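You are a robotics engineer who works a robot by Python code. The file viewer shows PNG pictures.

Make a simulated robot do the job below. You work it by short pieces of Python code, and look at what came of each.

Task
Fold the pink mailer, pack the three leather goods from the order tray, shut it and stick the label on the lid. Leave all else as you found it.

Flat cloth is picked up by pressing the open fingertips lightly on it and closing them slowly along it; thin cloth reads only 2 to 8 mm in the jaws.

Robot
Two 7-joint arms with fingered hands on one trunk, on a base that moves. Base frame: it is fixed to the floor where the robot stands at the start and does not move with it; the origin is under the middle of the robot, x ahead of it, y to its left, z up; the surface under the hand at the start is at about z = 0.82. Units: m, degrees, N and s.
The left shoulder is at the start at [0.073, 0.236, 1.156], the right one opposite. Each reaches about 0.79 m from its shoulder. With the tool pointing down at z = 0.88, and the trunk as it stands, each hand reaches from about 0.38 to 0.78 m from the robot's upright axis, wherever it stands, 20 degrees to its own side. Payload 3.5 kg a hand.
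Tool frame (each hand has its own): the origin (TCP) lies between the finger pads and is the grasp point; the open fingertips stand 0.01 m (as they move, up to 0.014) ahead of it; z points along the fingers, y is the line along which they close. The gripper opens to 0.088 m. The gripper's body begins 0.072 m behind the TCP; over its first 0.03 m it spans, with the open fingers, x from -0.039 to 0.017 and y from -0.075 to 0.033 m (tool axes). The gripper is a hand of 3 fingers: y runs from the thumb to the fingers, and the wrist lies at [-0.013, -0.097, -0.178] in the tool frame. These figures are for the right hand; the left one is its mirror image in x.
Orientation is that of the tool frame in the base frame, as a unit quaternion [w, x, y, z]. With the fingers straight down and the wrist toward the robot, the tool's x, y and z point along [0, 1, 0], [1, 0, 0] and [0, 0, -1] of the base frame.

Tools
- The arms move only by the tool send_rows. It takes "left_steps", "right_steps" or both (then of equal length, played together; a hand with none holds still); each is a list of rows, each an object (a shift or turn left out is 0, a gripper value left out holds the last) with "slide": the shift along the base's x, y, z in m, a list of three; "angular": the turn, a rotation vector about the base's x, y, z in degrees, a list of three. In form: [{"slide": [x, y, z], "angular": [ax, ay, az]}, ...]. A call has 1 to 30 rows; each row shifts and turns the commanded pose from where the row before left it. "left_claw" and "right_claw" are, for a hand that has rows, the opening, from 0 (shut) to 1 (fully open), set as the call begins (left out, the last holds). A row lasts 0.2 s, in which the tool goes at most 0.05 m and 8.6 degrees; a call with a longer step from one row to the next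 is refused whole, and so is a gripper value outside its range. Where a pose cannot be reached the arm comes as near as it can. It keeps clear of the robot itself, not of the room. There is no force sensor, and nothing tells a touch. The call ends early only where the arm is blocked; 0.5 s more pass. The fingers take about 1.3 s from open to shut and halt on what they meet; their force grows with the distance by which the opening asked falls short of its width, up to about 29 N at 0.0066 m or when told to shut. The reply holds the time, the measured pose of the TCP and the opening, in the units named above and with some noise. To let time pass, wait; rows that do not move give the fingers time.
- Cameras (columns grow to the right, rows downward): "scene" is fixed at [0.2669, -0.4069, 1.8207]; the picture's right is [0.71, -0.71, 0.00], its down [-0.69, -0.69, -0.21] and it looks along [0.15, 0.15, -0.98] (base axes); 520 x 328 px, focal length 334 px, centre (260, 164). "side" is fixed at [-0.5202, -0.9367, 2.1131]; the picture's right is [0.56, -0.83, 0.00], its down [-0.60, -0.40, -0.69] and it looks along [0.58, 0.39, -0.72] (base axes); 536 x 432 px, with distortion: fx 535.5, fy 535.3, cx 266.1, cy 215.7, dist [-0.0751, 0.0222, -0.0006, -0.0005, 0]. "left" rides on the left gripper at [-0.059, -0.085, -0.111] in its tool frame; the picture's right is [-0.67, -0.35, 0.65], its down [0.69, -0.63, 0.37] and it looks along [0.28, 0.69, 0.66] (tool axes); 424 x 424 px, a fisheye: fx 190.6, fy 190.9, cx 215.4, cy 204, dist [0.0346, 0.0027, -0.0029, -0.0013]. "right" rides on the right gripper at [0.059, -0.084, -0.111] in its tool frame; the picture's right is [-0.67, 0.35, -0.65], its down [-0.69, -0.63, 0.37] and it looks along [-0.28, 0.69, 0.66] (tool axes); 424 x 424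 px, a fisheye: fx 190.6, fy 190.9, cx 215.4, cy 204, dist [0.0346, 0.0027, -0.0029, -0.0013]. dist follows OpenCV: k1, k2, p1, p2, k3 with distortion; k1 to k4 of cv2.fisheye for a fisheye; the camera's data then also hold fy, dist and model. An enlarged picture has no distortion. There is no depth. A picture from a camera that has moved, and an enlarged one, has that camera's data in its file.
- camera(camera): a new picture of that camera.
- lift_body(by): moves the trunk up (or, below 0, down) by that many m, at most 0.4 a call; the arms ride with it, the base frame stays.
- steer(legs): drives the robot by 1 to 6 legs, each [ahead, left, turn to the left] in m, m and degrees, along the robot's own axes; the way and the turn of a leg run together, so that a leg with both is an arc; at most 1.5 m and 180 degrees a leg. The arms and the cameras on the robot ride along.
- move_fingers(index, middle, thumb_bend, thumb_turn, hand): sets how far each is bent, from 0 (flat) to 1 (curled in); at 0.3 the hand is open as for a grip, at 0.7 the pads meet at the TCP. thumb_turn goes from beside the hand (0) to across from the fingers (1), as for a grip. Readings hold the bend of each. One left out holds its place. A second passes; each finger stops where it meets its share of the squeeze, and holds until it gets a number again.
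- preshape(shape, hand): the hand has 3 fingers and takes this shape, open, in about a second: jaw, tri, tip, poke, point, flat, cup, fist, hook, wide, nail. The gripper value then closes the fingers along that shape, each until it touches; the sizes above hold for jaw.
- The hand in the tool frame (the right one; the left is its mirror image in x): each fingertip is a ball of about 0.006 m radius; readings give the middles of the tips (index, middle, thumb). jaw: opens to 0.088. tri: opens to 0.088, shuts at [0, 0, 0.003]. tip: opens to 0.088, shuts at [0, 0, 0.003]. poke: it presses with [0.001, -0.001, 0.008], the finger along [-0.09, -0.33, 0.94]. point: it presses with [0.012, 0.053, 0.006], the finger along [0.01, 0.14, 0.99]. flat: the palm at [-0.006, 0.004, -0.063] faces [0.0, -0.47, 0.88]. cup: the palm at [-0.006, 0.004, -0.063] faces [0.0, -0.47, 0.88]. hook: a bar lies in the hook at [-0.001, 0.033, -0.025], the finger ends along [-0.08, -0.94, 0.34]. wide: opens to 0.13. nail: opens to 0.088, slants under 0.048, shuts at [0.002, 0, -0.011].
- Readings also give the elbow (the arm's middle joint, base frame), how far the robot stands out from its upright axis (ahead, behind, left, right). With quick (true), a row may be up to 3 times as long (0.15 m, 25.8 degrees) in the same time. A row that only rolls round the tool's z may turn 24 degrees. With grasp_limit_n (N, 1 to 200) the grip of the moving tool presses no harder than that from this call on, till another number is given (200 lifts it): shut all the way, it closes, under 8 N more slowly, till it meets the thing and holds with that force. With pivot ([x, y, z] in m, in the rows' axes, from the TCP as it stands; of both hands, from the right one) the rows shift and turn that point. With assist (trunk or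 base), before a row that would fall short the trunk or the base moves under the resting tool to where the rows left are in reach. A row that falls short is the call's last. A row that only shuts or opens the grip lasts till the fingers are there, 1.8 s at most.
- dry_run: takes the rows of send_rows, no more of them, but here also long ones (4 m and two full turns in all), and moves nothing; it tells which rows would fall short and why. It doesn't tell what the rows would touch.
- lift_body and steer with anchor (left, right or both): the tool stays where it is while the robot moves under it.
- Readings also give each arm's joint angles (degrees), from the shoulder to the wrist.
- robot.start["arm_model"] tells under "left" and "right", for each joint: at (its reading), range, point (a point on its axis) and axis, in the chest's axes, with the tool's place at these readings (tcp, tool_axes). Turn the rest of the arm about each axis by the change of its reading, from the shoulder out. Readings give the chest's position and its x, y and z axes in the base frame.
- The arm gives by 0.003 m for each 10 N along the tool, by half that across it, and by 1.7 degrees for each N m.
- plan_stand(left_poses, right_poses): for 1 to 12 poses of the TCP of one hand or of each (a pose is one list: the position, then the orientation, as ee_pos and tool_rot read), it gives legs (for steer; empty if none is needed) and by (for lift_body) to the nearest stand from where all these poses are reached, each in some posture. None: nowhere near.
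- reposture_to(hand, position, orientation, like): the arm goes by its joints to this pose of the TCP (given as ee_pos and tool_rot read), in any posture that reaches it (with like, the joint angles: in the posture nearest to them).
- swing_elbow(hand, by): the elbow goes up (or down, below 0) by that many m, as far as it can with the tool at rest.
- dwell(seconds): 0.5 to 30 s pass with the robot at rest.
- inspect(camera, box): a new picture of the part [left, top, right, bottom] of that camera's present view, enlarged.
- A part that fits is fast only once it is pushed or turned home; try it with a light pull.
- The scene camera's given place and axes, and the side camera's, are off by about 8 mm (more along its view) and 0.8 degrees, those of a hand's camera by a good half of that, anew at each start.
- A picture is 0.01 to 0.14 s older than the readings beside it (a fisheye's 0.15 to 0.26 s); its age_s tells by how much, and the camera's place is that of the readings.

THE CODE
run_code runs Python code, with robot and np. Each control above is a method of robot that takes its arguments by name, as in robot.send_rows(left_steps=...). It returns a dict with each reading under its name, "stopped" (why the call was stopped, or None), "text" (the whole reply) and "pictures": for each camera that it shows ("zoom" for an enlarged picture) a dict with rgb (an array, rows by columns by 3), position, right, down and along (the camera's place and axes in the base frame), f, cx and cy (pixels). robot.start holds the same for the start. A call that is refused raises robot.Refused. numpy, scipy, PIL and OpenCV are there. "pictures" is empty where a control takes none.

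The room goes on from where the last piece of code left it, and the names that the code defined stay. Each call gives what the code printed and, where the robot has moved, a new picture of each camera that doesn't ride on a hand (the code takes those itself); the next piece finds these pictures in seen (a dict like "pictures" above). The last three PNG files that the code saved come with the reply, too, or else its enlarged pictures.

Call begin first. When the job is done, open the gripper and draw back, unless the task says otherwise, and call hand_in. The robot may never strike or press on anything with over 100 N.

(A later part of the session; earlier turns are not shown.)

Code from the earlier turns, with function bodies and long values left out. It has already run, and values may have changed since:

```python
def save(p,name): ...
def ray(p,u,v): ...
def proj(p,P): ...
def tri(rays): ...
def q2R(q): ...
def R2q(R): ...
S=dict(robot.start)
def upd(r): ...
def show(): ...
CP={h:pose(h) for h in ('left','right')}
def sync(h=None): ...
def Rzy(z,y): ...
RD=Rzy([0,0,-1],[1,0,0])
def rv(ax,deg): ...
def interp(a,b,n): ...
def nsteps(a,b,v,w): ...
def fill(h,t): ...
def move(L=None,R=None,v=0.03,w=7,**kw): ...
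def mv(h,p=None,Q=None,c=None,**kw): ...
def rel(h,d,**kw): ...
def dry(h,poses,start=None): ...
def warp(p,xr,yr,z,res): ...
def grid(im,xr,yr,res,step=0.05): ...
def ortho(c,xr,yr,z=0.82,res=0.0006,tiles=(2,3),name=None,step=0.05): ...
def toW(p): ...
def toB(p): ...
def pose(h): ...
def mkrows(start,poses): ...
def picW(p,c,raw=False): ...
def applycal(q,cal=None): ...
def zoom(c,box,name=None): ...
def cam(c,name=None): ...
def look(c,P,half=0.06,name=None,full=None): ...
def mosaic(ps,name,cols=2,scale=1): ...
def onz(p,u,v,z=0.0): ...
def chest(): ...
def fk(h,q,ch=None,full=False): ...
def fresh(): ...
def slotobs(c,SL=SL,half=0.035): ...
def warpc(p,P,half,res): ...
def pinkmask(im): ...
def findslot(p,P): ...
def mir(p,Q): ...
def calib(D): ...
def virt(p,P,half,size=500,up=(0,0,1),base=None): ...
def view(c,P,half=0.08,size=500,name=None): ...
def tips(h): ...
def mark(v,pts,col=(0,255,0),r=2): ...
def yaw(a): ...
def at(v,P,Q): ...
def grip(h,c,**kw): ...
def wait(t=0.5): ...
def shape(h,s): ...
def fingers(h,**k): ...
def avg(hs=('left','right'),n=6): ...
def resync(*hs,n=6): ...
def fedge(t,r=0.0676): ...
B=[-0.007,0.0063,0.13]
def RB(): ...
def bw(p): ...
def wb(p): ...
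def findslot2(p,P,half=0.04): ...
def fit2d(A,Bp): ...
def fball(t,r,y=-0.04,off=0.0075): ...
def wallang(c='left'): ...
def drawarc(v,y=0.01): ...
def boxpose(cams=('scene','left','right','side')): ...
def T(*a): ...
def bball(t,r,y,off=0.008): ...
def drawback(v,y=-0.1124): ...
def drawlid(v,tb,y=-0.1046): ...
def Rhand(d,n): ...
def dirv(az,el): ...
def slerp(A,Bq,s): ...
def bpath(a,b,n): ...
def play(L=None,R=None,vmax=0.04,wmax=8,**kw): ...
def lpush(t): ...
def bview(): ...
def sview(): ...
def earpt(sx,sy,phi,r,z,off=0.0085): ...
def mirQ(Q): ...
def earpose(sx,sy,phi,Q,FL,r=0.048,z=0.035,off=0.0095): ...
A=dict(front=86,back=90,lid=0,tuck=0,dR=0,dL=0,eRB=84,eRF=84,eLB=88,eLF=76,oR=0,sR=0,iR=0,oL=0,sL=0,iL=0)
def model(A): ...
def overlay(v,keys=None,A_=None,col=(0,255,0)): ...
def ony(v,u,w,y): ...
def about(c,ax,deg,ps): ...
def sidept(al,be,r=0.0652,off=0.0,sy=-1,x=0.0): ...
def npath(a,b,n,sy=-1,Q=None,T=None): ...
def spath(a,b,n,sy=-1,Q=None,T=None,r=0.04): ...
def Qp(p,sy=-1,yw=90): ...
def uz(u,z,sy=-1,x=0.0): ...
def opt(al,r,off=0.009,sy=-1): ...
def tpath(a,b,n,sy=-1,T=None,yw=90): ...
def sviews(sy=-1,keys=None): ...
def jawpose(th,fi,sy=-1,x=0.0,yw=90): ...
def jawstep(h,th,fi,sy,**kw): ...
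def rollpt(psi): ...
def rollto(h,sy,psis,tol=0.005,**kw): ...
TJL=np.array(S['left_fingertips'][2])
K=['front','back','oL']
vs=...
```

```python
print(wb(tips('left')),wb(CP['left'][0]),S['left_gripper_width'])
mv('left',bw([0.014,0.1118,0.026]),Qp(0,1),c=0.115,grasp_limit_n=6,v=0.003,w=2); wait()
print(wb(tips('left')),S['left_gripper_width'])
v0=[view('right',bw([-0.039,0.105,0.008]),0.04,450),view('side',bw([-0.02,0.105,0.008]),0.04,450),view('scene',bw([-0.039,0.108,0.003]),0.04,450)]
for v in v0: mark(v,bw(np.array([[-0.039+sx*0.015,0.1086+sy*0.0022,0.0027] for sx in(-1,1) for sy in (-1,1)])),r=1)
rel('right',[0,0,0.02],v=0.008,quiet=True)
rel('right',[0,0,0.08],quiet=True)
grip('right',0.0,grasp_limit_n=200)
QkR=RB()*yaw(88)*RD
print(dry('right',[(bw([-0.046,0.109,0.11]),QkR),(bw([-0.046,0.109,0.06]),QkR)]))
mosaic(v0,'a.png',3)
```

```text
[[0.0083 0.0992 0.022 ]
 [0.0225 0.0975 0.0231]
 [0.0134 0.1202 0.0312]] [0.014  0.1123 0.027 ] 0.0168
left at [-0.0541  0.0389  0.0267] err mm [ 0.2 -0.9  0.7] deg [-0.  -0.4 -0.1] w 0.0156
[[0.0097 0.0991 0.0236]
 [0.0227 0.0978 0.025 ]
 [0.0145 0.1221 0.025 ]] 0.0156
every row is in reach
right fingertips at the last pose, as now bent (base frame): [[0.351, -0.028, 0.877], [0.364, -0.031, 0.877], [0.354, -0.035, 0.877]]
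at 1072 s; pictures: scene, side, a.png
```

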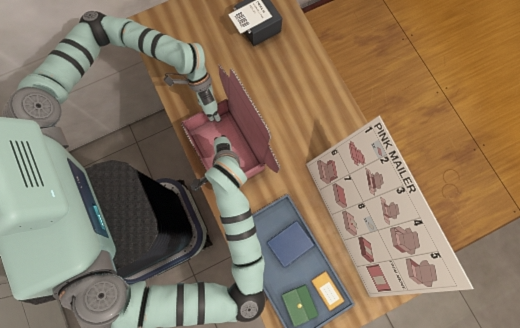

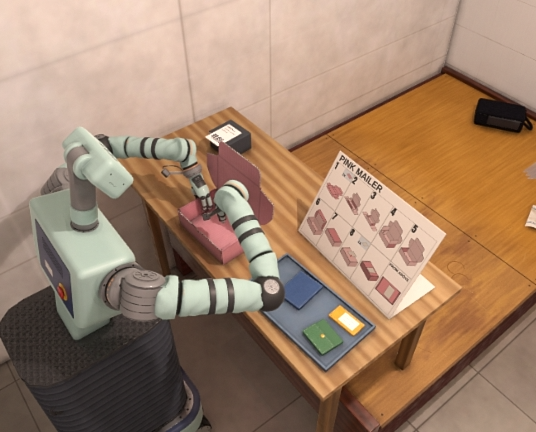

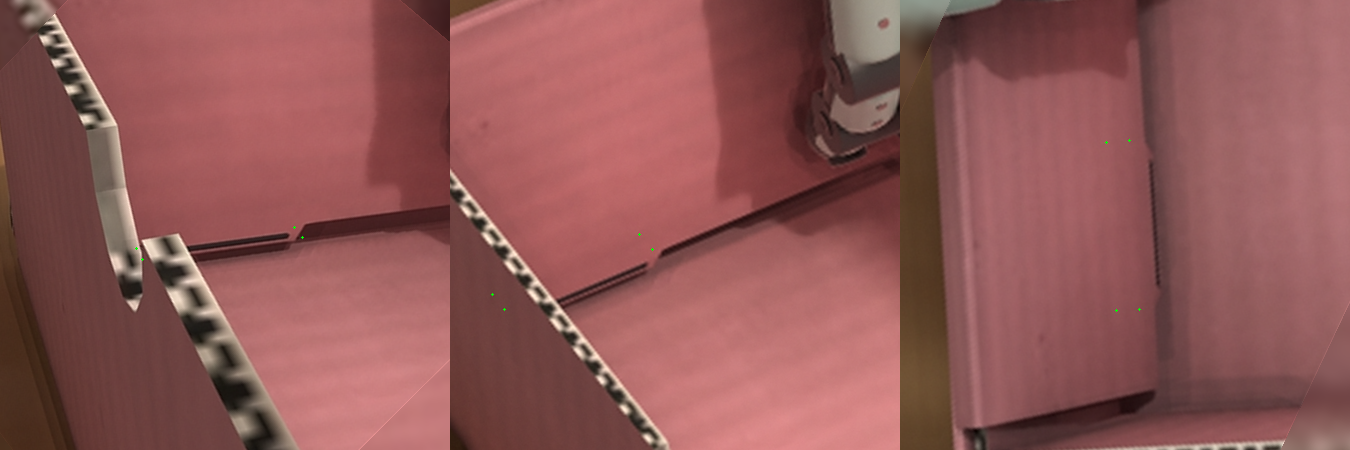

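```python
for a in [((v0[0],292,242),(v0[1],202,267),(v0[2],251,163)),((v0[0],305,225),(v0[1],211,252),(v0[2],244,141))]:
    P,e=T(*a); print(wb(P).round(4),e)
mv('right',bw([-0.03,0.06,0.115]),RB()*yaw(80)*RD,quiet=True); wait()
v1=[view('right',bw([-0.039,0.105,0.004]),0.03,500),view('right',bw([0.039,0.105,0.004]),0.03,500),view('side',bw([0.039,0.105,0.008]),0.04,500)]
for v in v1: mark(v,bw(np.array([[x+sx*0.015,0.1086+sy*0.0022,0.0027] for sx in(-1,1) for sy in (-1,1) for x in (-0.039,0.039)])),r=1)
mosaic(v1,'a.png',3)
```

```text
[-0.0277  0.1011  0.005 ] [0.1 0.7 0.8]
[-0.0247  0.1018  0.0071] [0.5 0.5 0.4]
at 1074 s; pictures: scene, side, a.png
```

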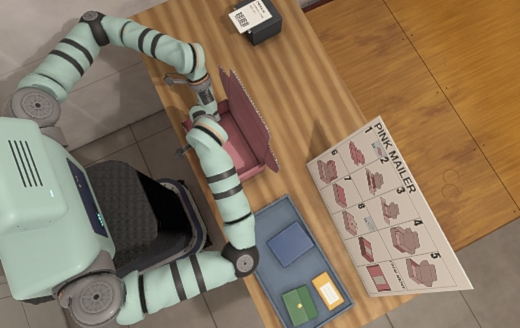

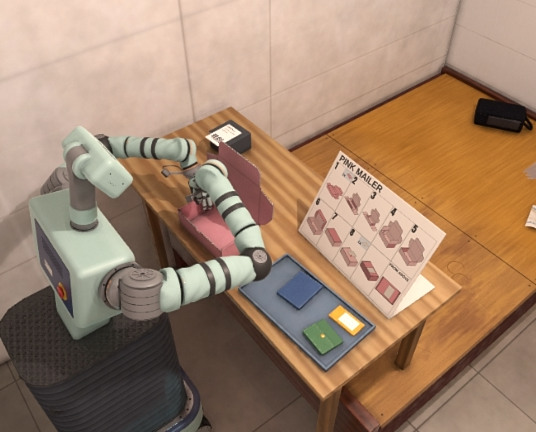

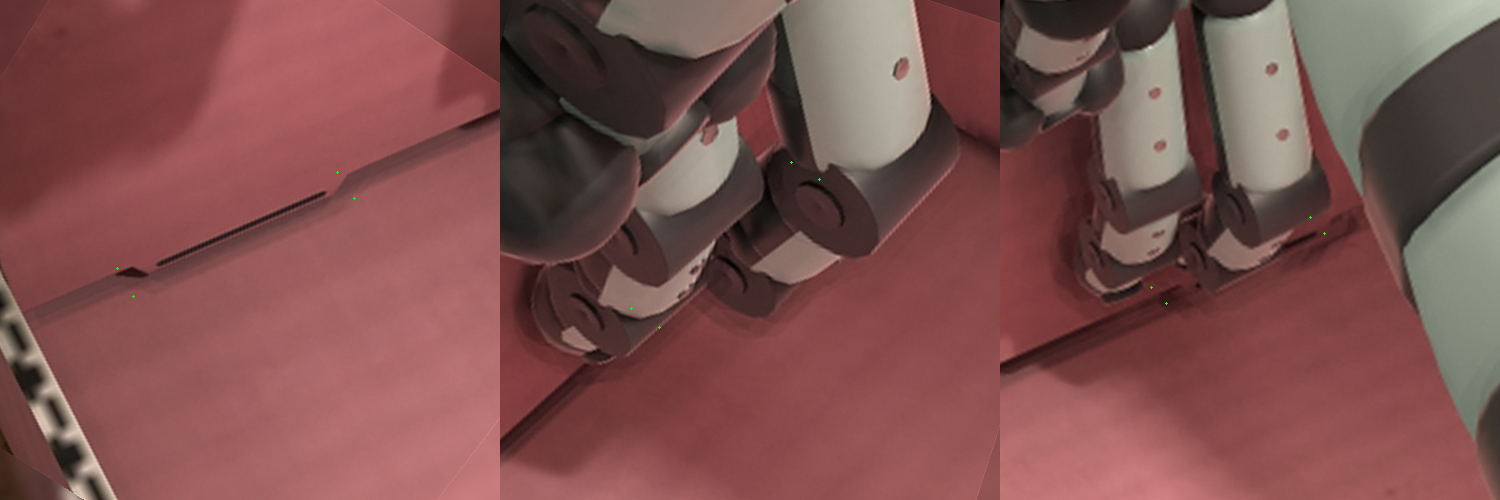

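```python
grip('left',0.07,grasp_limit_n=8); wait(); print(wb(tips('left')),S['left_gripper_width'])
v1=[view('right',bw([-0.039,0.107,0.004]),0.03,500),view('side',bw([-0.03,0.107,0.008]),0.04,500),view('side',bw([-0.07,0.11,0.05]),0.035,500)]
for v in v1: mark(v,bw(np.array([[x+sx*0.015,0.1086+sy*0.0022,0.0027] for sx in(-1,1) for sy in (-1,1) for x in (-0.039,0.039)])),r=1)
mosaic(v1,'a.png',3)
```

```text
[[0.0098 0.1038 0.0243]
 [0.0241 0.1028 0.0253]
 [0.0149 0.1245 0.0256]] 0.0128
at 1076 s; pictures: scene, side, a.png
```

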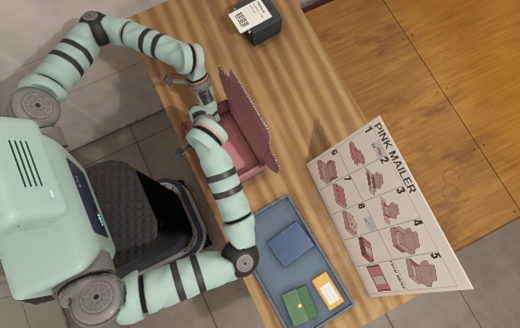

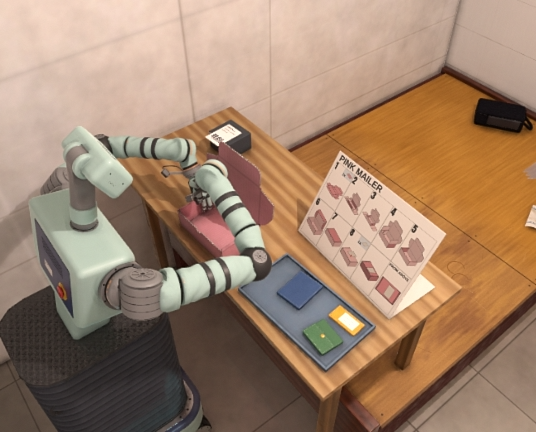

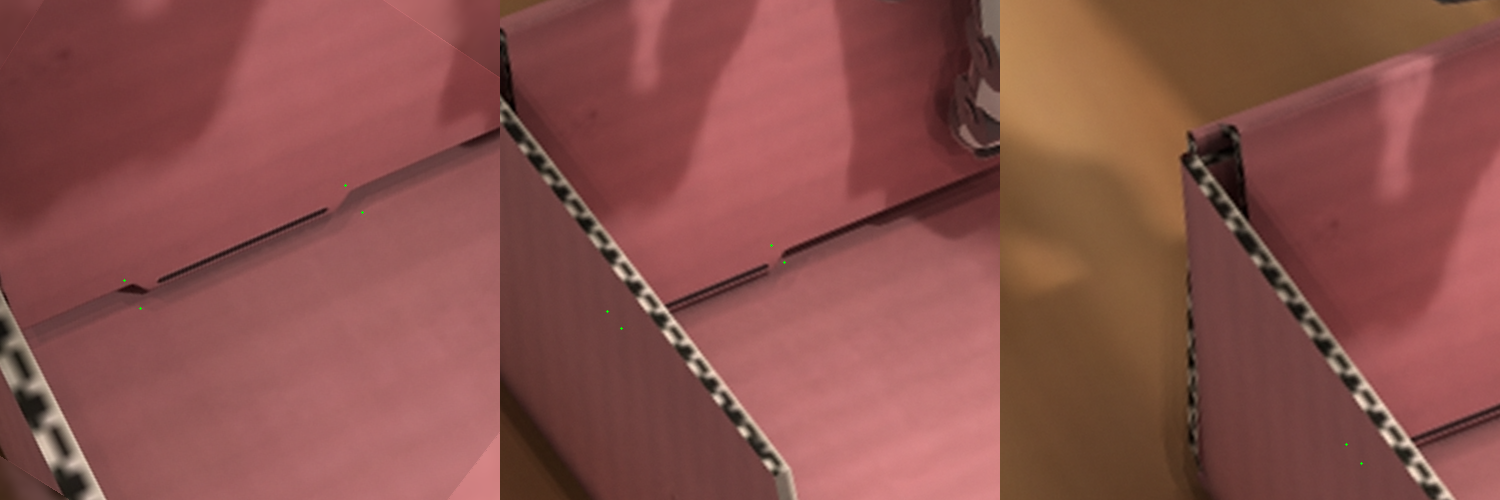

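```python
grip('left',0.09,grasp_limit_n=6)
mv('right',bw([-0.046,0.109,0.105]),QkR,v=0.012,quiet=True)
mv('right',bw([-0.046,0.110,0.087]),None,v=0.005); wait()
print(wb(tips('right')))
out=[]
for z in [0.081,0.077,0.073]:
    mv('right',bw([-0.046,0.110,z]),None,v=0.002); wait(); print(z,wb(tips('right')).round(4).tolist())
    out+=[view('right',bw([-0.039,0.107,0.004]),0.03,450),view('side',bw([-0.05,0.11,0.04]),0.055,450)]
mosaic(out[0::2]+out[1::2],'a.png',3)
```

```text
right at [-0.1114  0.0349  0.0873] err mm [2.7 0.5 0.3] deg [0.1 0.5 0.1] w 0.0
[[-0.0488  0.1068  0.0868]
 [-0.0343  0.1102  0.0859]
 [-0.0417  0.1106  0.0875]]
right at [-0.1119  0.0346  0.083 ] err mm [2.2 0.2 2. ] deg [ 0.1  0.2 -0. ] w 0.0
0.081 [[-0.0492, 0.1059, 0.0822], [-0.0347, 0.1094, 0.0813], [-0.0421, 0.1098, 0.0829]]
right at [-0.111   0.0336  0.0813] err mm [ 3.1 -0.8  4.3] deg [ 0.2  0.  -0. ] w 0.0
0.077 [[-0.0486, 0.1047, 0.0804], [-0.0338, 0.1082, 0.0802], [-0.0414, 0.1086, 0.0811]]
right at [-0.111   0.0345  0.0801] err mm [3.1 0.1 7.1] deg [ 0.3  0.1 -0. ] w 0.0
0.073 [[-0.0484, 0.1057, 0.0793], [-0.0347, 0.1088, 0.0794], [-0.0413, 0.1096, 0.08]]
at 1084 s; pictures: scene, side, a.png
```

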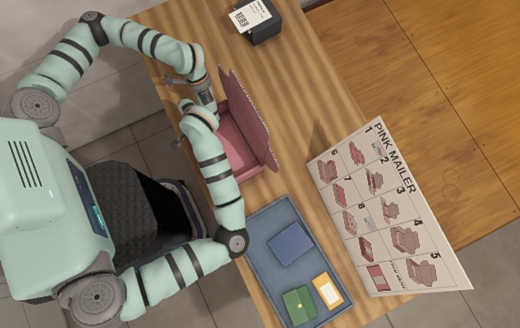

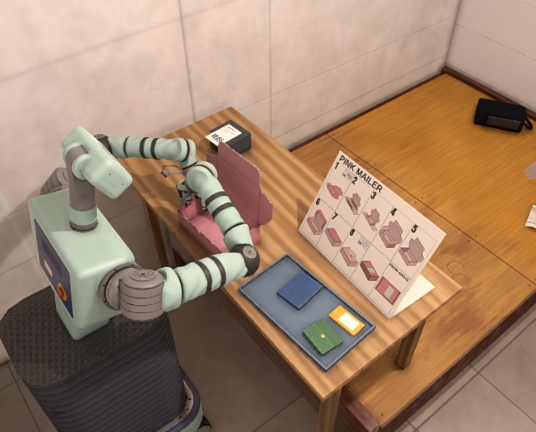

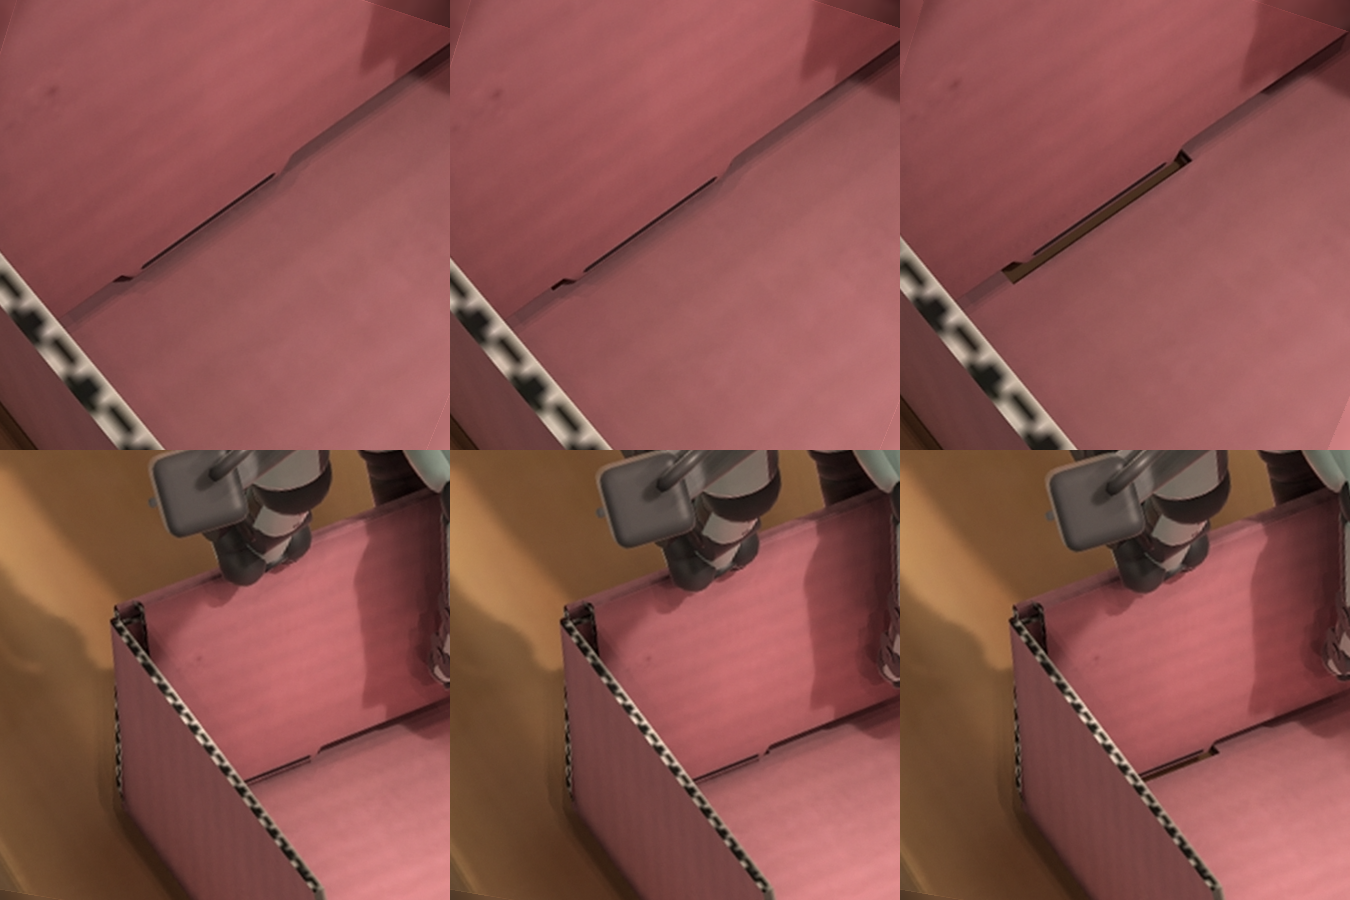

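```python
out=[]
for z in [0.070,0.067,0.065]:
    mv('right',bw([-0.046,0.110,z]),None,v=0.002); wait(); print(z,wb(tips('right')).round(4).tolist())
    out+=[view('right',bw([-0.039,0.107,0.004]),0.03,450),view('side',bw([-0.03,0.11,0.03]),0.055,450)]
mosaic(out[0::2]+out[1::2],'a.png',3)
```

```text
right at [-0.1116  0.0339  0.0782] err mm [ 2.6 -0.5  8.2] deg [ 0.5 -0.  -0. ] w 0.0
0.07 [[-0.0484, 0.1058, 0.0768], [-0.0347, 0.1089, 0.0769], [-0.0413, 0.1097, 0.0775]]
right at [-0.1112  0.0345  0.0773] err mm [ 2.9  0.1 10.3] deg [ 0.6 -0.2  0.1] w 0.0
0.067 [[-0.0485, 0.1057, 0.0762], [-0.0348, 0.1088, 0.0764], [-0.0414, 0.1095, 0.077]]
right at [-0.1121  0.0333  0.0765] err mm [ 2.  -1.1 11.5] deg [ 0.6 -0.2  0.1] w 0.0
0.065 [[-0.0495, 0.1047, 0.0755], [-0.0358, 0.1078, 0.0757], [-0.0423, 0.1086, 0.0763]]
at 1088 s; pictures: scene, side, a.png
```

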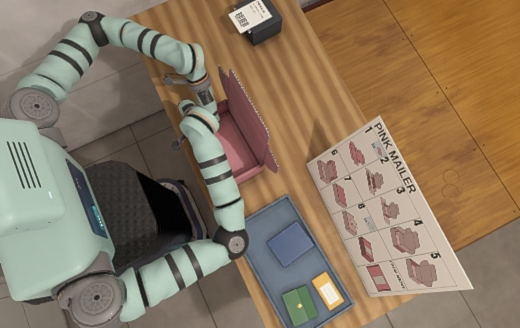

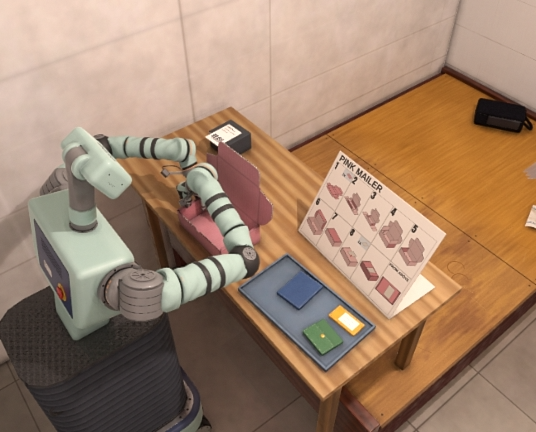

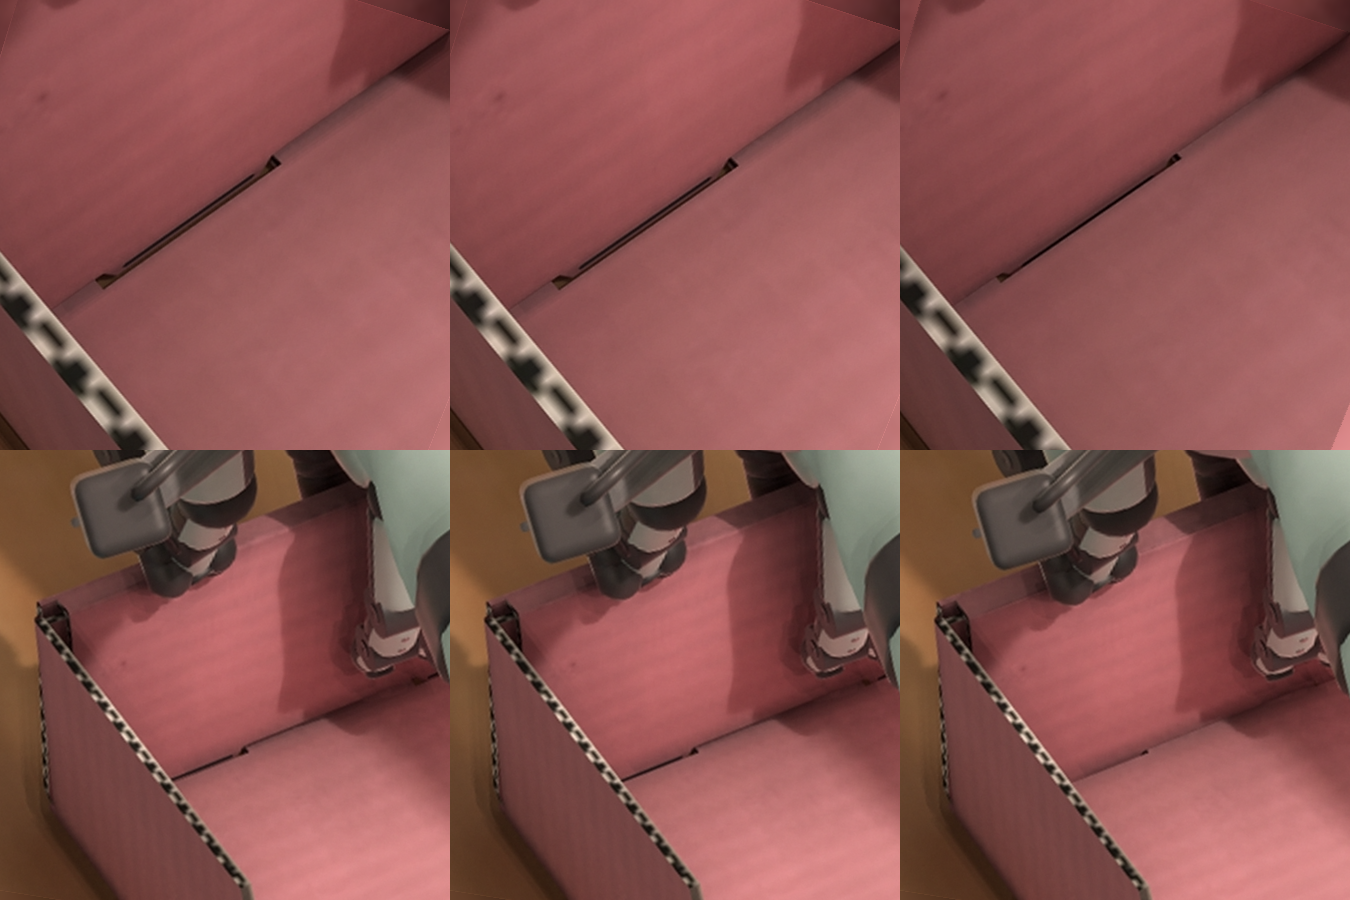

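```python
mv('right',bw([-0.046,0.110,0.0632]),None,v=0.002); wait(1.0)
out=[view('right',bw([-0.039,0.107,0.004]),0.03,450)]
mv('right',bw([-0.046,0.110,0.076]),None,v=0.003,quiet=True)
grip('left',0.55,grasp_limit_n=200); wait()
out+=[view('right',bw([-0.039,0.107,0.004]),0.03,450)]
mv('right',bw([-0.046,0.110,0.095]),None,v=0.004,quiet=True); wait(1.5)
out+=[view('right',bw([-0.039,0.107,0.004]),0.03,450)]
mv('right',bw([-0.03,0.0,0.13]),RB()*yaw(70)*RD,quiet=True)
rel('left',[0,0,0.07],v=0.015,quiet=True); rel('left',[-0.01,0.04,0.04],quiet=True); wait()
out+=[view('right',bw([0,0.107,0.03]),0.09,450),view('side',bw([0,0.11,0.03]),0.09,450),view('scene',bw([0,0.11,0.03]),0.09,450)]
mosaic(out,'a.png',3)
```

```text
right at [-0.1121  0.035   0.0754] err mm [ 2.   0.6 12.2] deg [ 0.7 -0.5 -0. ] w 0.0
at 1100 s; pictures: scene, side, a.png
```

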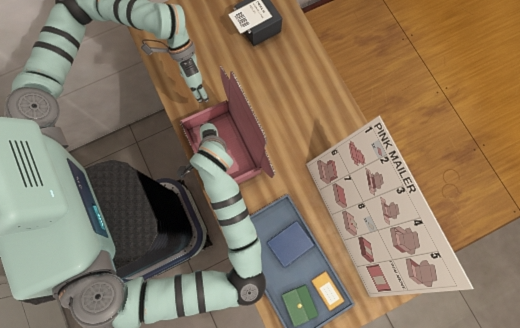

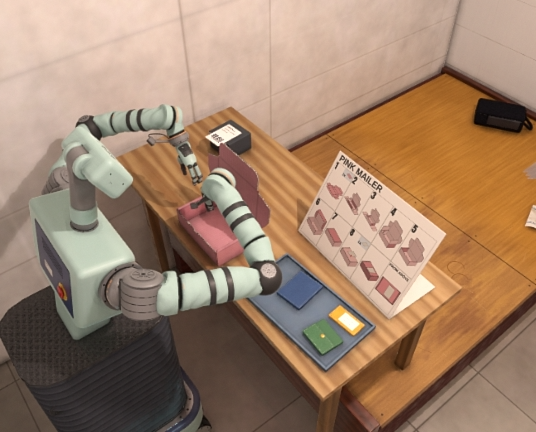

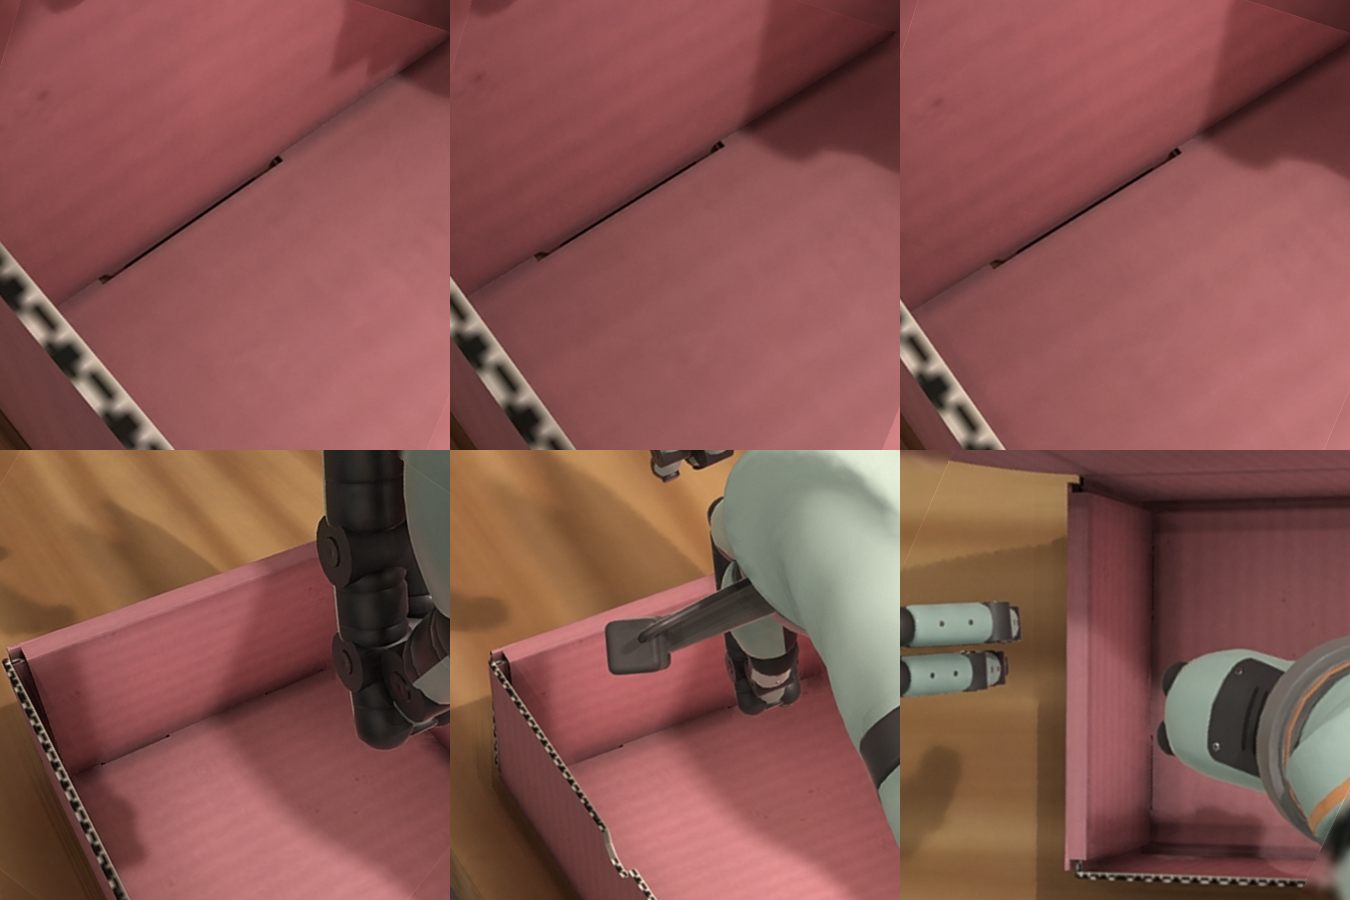

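```python
A.update(oL=90,sL=90,iL=90,front=88,back=87)
mv('right',np.array([-0.13,-0.30,0.17]),yaw(30)*RD,quiet=True)
mv('left',np.array([-0.12,0.16,0.17]),yaw(-70)*RD,quiet=True); wait()
B[:]=[-0.068,-0.0726,-0.5]
V=[view(c,bw([0,0.0,0.04]),0.17,700) for c in ('scene','side')]
mosaic([overlay(v,['base','front','back','oL','oR','iL','iR']) for v in V],'a.png')
V2=[view(c,[-0.03,-0.49,0.01],0.2,700) for c in ('scene','side')]
mosaic(V2,'b.png')
```

```text
at 1105 s; pictures: scene, side, a.png, b.png
```

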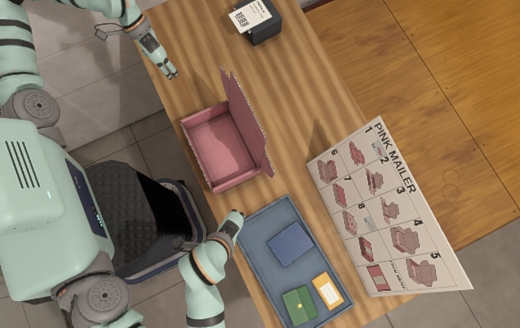

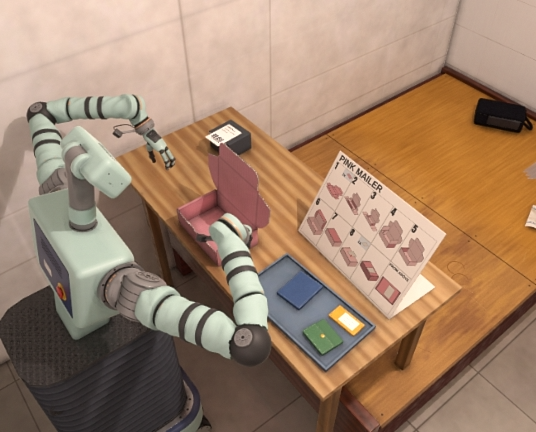

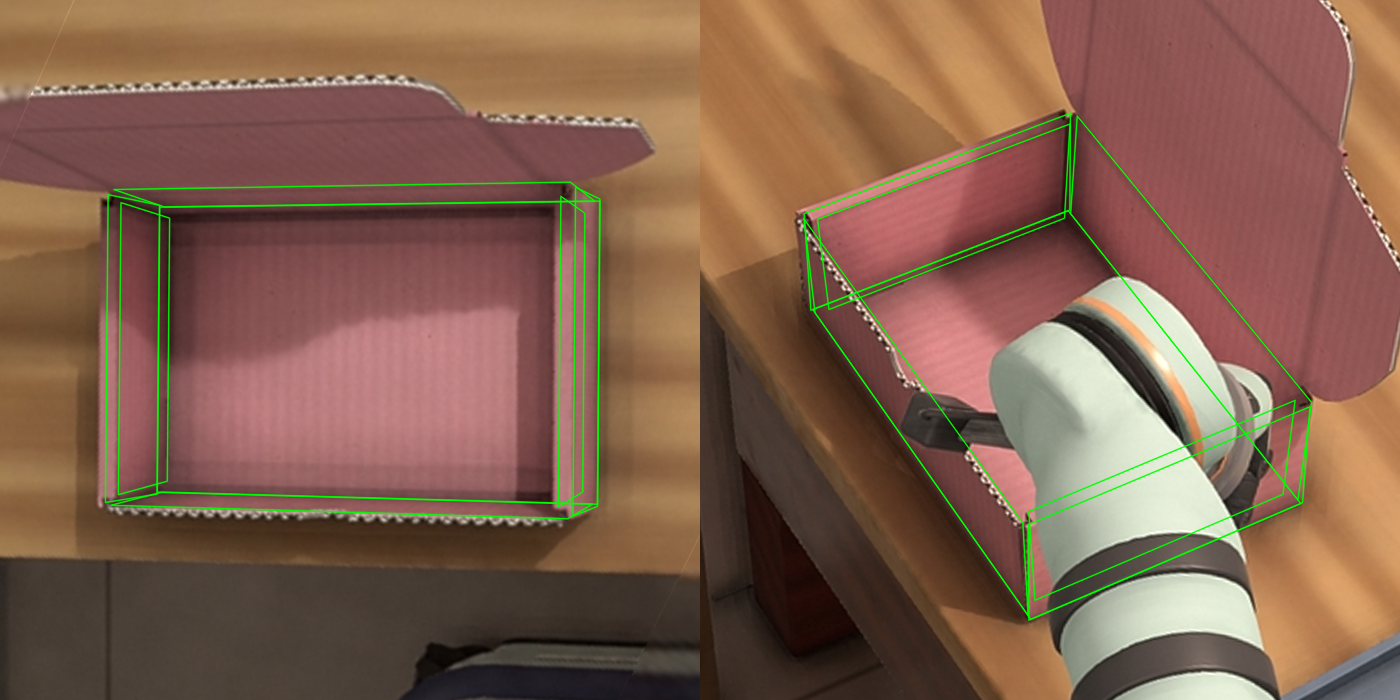

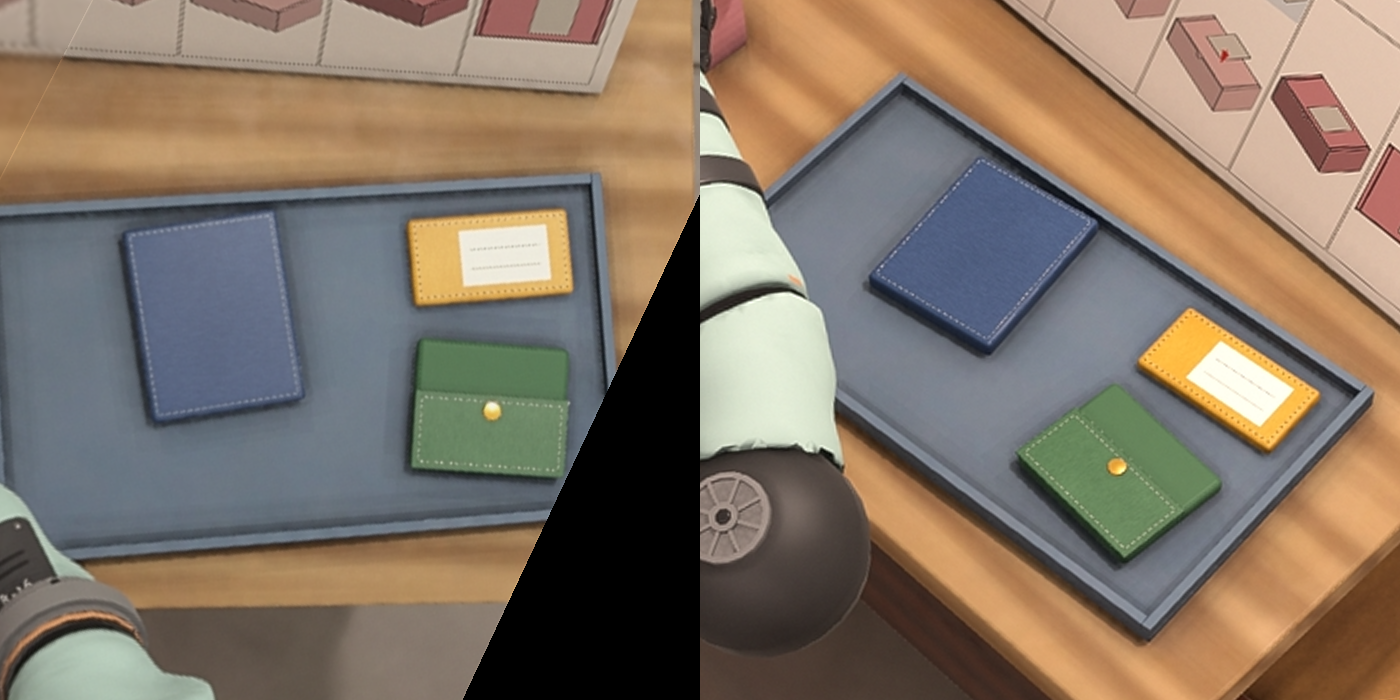

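```python
B[:]=[-0.070,-0.0715,-0.3]
G={'blue':([(122,233),(274,211),(303,398),(152,421)],[(279,157),(399,226),(290,346),(170,276)]),
'yel':([(408,220),(568,209),(574,292),(415,304)],[(490,308),(620,393),(570,448),(439,359)]),
'green':([(420,340),(569,351),(563,476),(411,467)],[(414,384),(521,485),(424,555),(317,454)])}
GO={}
for k,(a,b) in G.items():
    P=np.array([T((V2[0],*u),(V2[1],*w))[0] for u,w in zip(a,b)]); print(k,P.round(4).tolist())
    c=P.mean(0); ex=(P[0]+P[1]-P[2]-P[3])/2; ey=(P[0]+P[3]-P[1]-P[2])/2
    yw=np.degrees(np.arctan2(ex[1]-ey[0],ex[0]+ey[1])); GO[k]=(c,yw,np.linalg.norm(ex),np.linalg.norm(ey))
    print('  c',c.round(4),'yaw',round(yw,1),'dx',np.linalg.norm(ex).round(4),'dy',np.linalg.norm(ey).round(4))
print('tray back right top',T((V2[0],600,173),(V2[1],673,391)))
print('tray back right floor',T((V2[0],590,184),(V2[1],655,400)))
mv('right',np.array([-0.10,-0.47,0.14]),yaw(20)*RD,c=1.0,quiet=True); wait()
V3=[view('right',GO[k][0],0.075,600) for k in GO]
mosaic(V3,'a.png',3)
```

```text
blue [[0.0364, -0.3615, 0.0126], [0.0508, -0.4475, 0.0106], [-0.0557, -0.464, 0.0133], [-0.0691, -0.3788, 0.0118]]
  c [-0.0094 -0.413   0.0121] yaw 9.1 dx 0.1074 dy 0.0867
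yel [[0.047, -0.5251, 0.0083], [0.0543, -0.619, 0.0115], [0.0066, -0.623, 0.0112], [-0.0011, -0.5292, 0.0103]]
  c [ 0.0267 -0.5741  0.0103] yaw 4.7 dx 0.0481 dy 0.0941
green [[-0.0227, -0.5315, 0.0104], [-0.0285, -0.6197, 0.0093], [-0.1008, -0.6144, 0.0147], [-0.0952, -0.5261, 0.012]]
  c [-0.0618 -0.5729  0.0116] yaw -4.0 dx 0.0727 dy 0.0884
tray back right top (array([ 0.0764, -0.6389,  0.0107]), array([2., 2.]))
tray back right floor (array([ 0.0696, -0.6338,  0.0042]), array([0.7, 0.7]))
at 1107 s; pictures: scene, side, a.png
```

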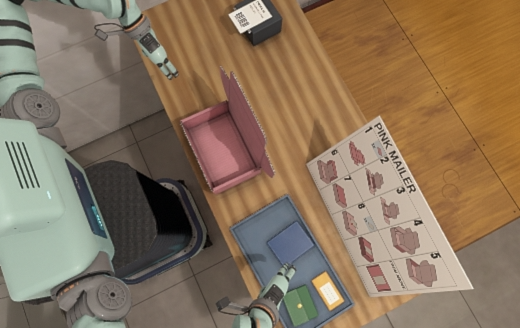

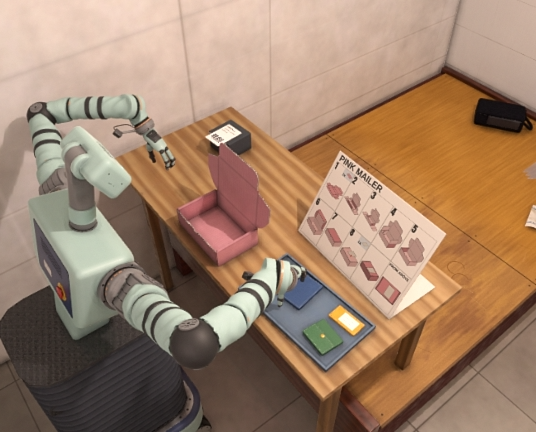

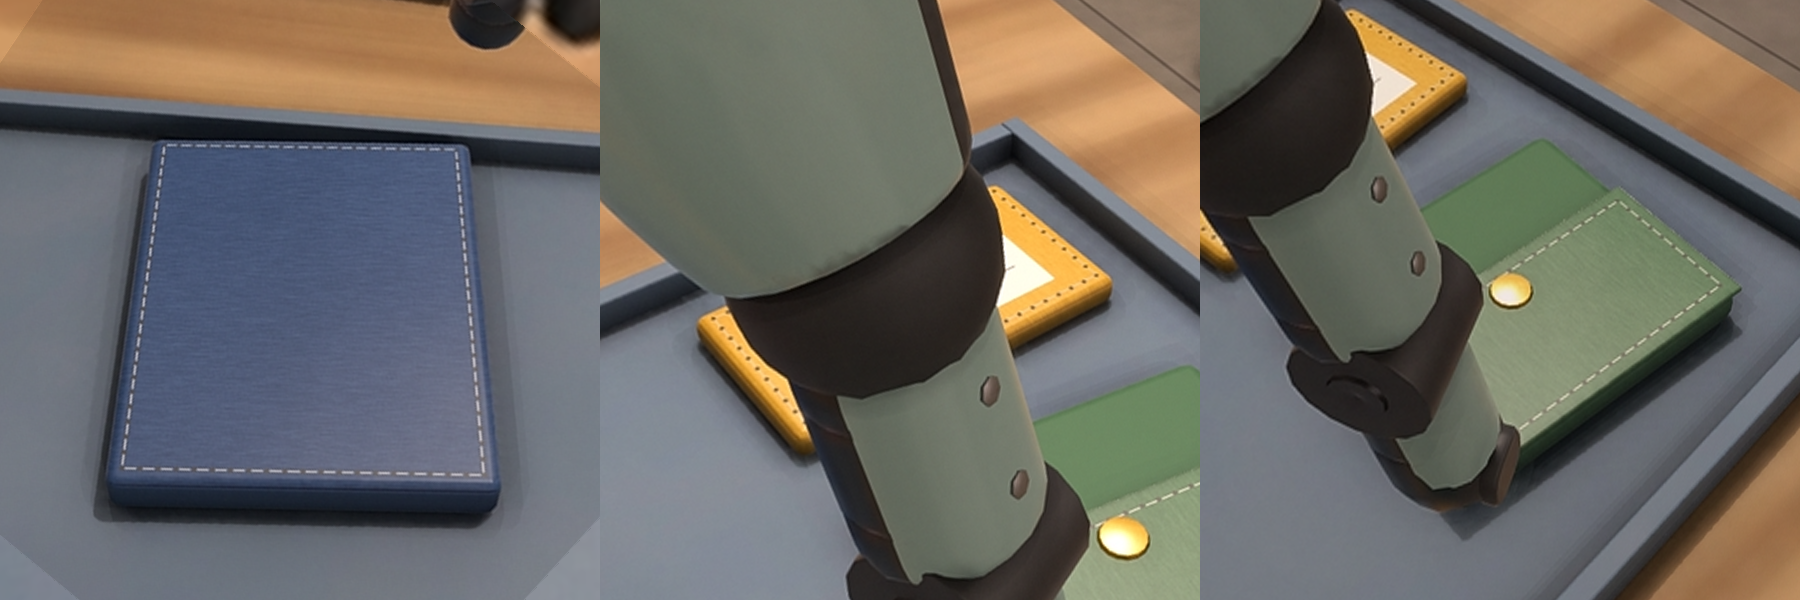

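```python
a,b=G['blue']
Pb=np.array([T((V2[0],*u),(V2[1],*w),(V3[0],*x))[0] for u,w,x in zip(a,b,[(152,140),(470,145),(500,485),(108,478)])]); print(Pb.round(4))
for (u,w),P in zip([(497,514),(111,508)],Pb[2:]):
    o,d=ray(V3[0],u,w); t=(P[:2]-o[:2])@d[:2]/(d[:2]@d[:2]); print('bottom',o+d*t)
print('rim',T((V2[0],600,173),(V2[1],673,391),(V3[1],411,122)),T((V2[0],590,184),(V2[1],655,400),(V3[1],409,163)))
print('yel',T((V2[0],408,220),(V2[1],490,308),(V3[1],98,320)),T((V2[0],574,292),(V2[1],570,448),(V3[1],510,279)))
print('green',T((V2[0],569,351),(V2[1],521,485),(V3[2],343,140)),T((V2[0],563,476),(V2[1],424,555),(V3[2],540,290)))
cb=Pb.mean(0); Qb=yaw(99)*RD
print(dry('right',[(cb+[0,0,0.1],Qb),(cb+[0,0,-0.01],Qb),(cb+[0,0,0.12],Qb),(bw([0,0.04,0.13]),RB()*yaw(90)*RD),(bw([0,0.04,0.0]),RB()*yaw(90)*RD)]))
```

```text
[[ 0.0362 -0.3623  0.0145]
 [ 0.0502 -0.4486  0.0138]
 [-0.0558 -0.4648  0.015 ]
 [-0.0689 -0.3794  0.0132]]
bottom [-0.0561 -0.4667  0.0038]
bottom [-0.0688 -0.3795  0.0015]
rim (array([ 0.076 , -0.6392,  0.011 ]), array([2. , 2.1, 0.7])) (array([ 0.0693, -0.6342,  0.0032]), array([0.5, 1.3, 1.2]))
yel (array([ 0.0462, -0.5261,  0.0098]), array([2.5, 1.6, 1.5])) (array([ 0.0063, -0.6232,  0.0112]), array([2.4, 2.6, 0.6]))
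green (array([-0.0291, -0.6202,  0.0112]), array([1.9, 1.4, 0.9])) (array([-0.1017, -0.6149,  0.0157]), array([1.8, 2. , 1.5]))
every row is in reach
right fingertips at the last pose, as now bent (base frame): [[0.387, -0.057, 0.819], [0.401, -0.062, 0.817], [0.36, -0.152, 0.819]]
at 1107 s; pictures: scene, side
```

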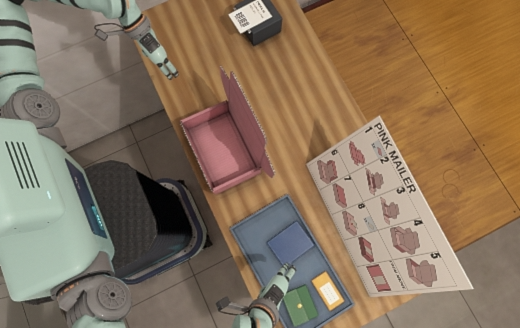

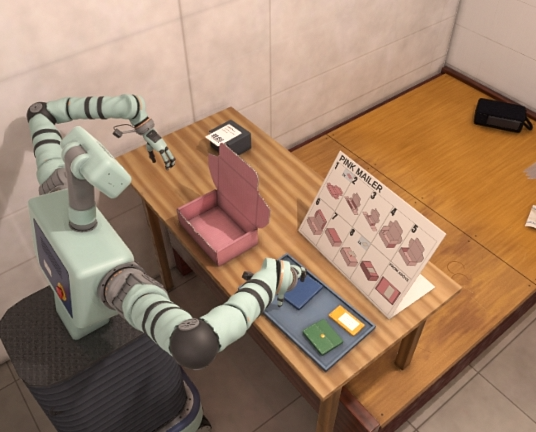

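```python
cb=np.array([Pb[:,0].mean(),Pb[:,1].mean(),0]); print(cb)
mv('right',cb+[0,0,0.08],Qb,quiet=True)
shape('right','wide')
for c in [1.0,0.85,0.75,0.66,0.8]:
    grip('right',c); wait(); print(c,S['right_gripper_width'],S['right_fingertips'])
resync('right',n=4)
mv('right',cb+[0,0,0.03],Qb,v=0.015); wait(); print(tips('right'))
vs=[mark(view(c,cb+[0,0,0.01],0.1,500),Pb) for c in ('scene','side','right')]
mosaic(vs,'a.png',3)
```

```text
[-0.0096 -0.4138  0.    ]
1.0 0.1301 [[0.0048, 0.0699, -0.0121], [-0.0104, 0.0708, -0.0111], [0.0001, -0.0711, -0.0132]]
0.85 0.109 [[0.005, 0.0609, -0.0042], [-0.0086, 0.0613, -0.0024], [0.0003, -0.0611, -0.0046]]
0.75 0.0957 [[0.0057, 0.0541, 0.0], [-0.0088, 0.056, 0.0003], [0.001, -0.0553, -0.0014]]
0.66 0.0855 [[0.0049, 0.048, 0.0022], [-0.0089, 0.0486, 0.003], [0.0003, -0.0497, 0.0024]]
0.8 0.099 [[0.0054, 0.0559, -0.0006], [-0.0096, 0.058, -0.0007], [-0.0002, -0.0582, -0.0024]]
right resync mm [ 1.  -0.3  0.6] sd [0. 0. 0.]
right at [-0.0097 -0.4145  0.0299] err mm [-0.2 -0.7 -0.1] deg [ 0.2  0.2 -0.1] w 0.099
[[-0.0236 -0.3601  0.0308]
 [-0.0091 -0.3557  0.0309]
 [-0.0006 -0.472   0.0324]]
at 1127 s; pictures: scene, side, a.png
```

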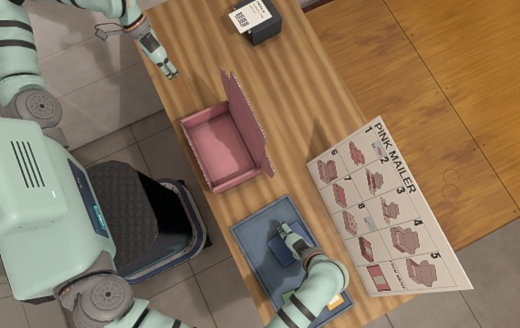

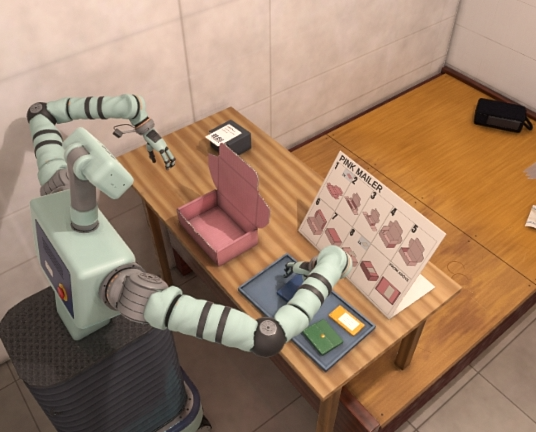

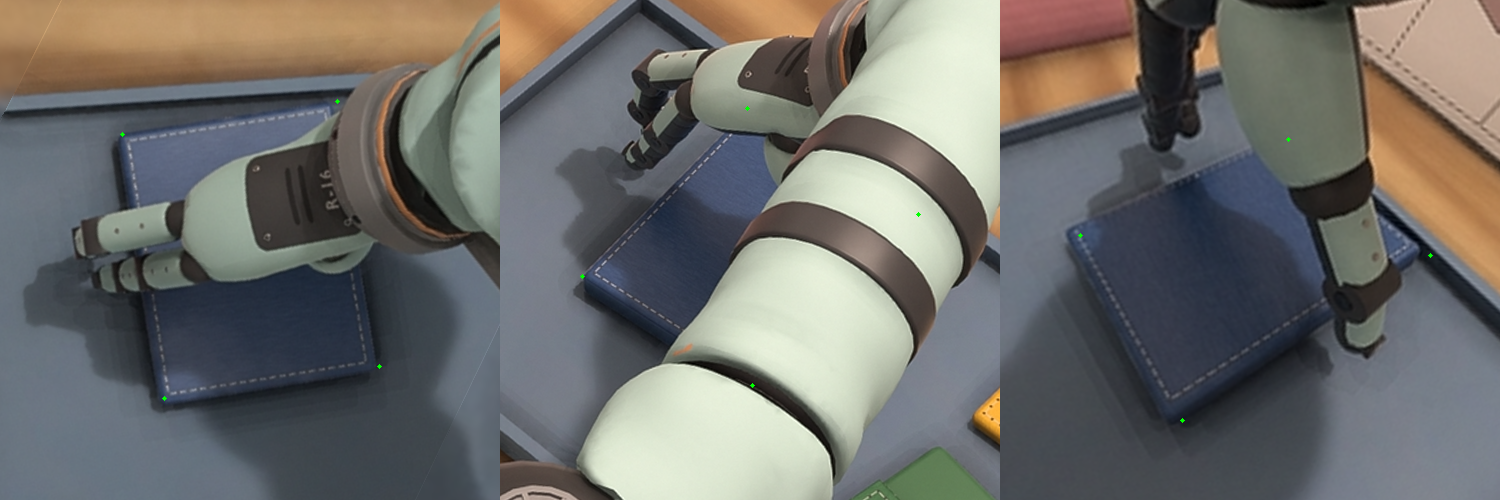

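```python
cb=cb+np.array([-0.0015,0.0015,0])
mv('right',cb+[0,0,0.0115],Qb,v=0.006); print(tips('right'))
grip('right',0.5,grasp_limit_n=14); wait(); print(S['right_gripper_width'],tips('right'))
rel('right',[0,0,0.025],v=0.006); wait(); print(S['right_gripper_width'])
vs=[view(c,cb+[0,0,0.03],0.1,500) for c in ('scene','side','right')]
mosaic(vs,'a.png',3)
```

```text
right at [-0.0107 -0.4123  0.011 ] err mm [ 0.4  0.  -0.5] deg [ 0.1  0.1 -0.2] w 0.099
[[-0.0246 -0.3579  0.0117]
 [-0.0101 -0.3535  0.0118]
 [-0.0015 -0.4698  0.0133]]
0.0894 [[-0.0243 -0.3632  0.0111]
 [-0.011  -0.3627  0.0121]
 [-0.0039 -0.4662  0.015 ]]
right at [-0.0103 -0.4111  0.0374] err mm [0.7 1.2 0.9] deg [ 0.1 -0.3 -0.2] w 0.069
0.0619
at 1132 s; pictures: scene, side, a.png
```

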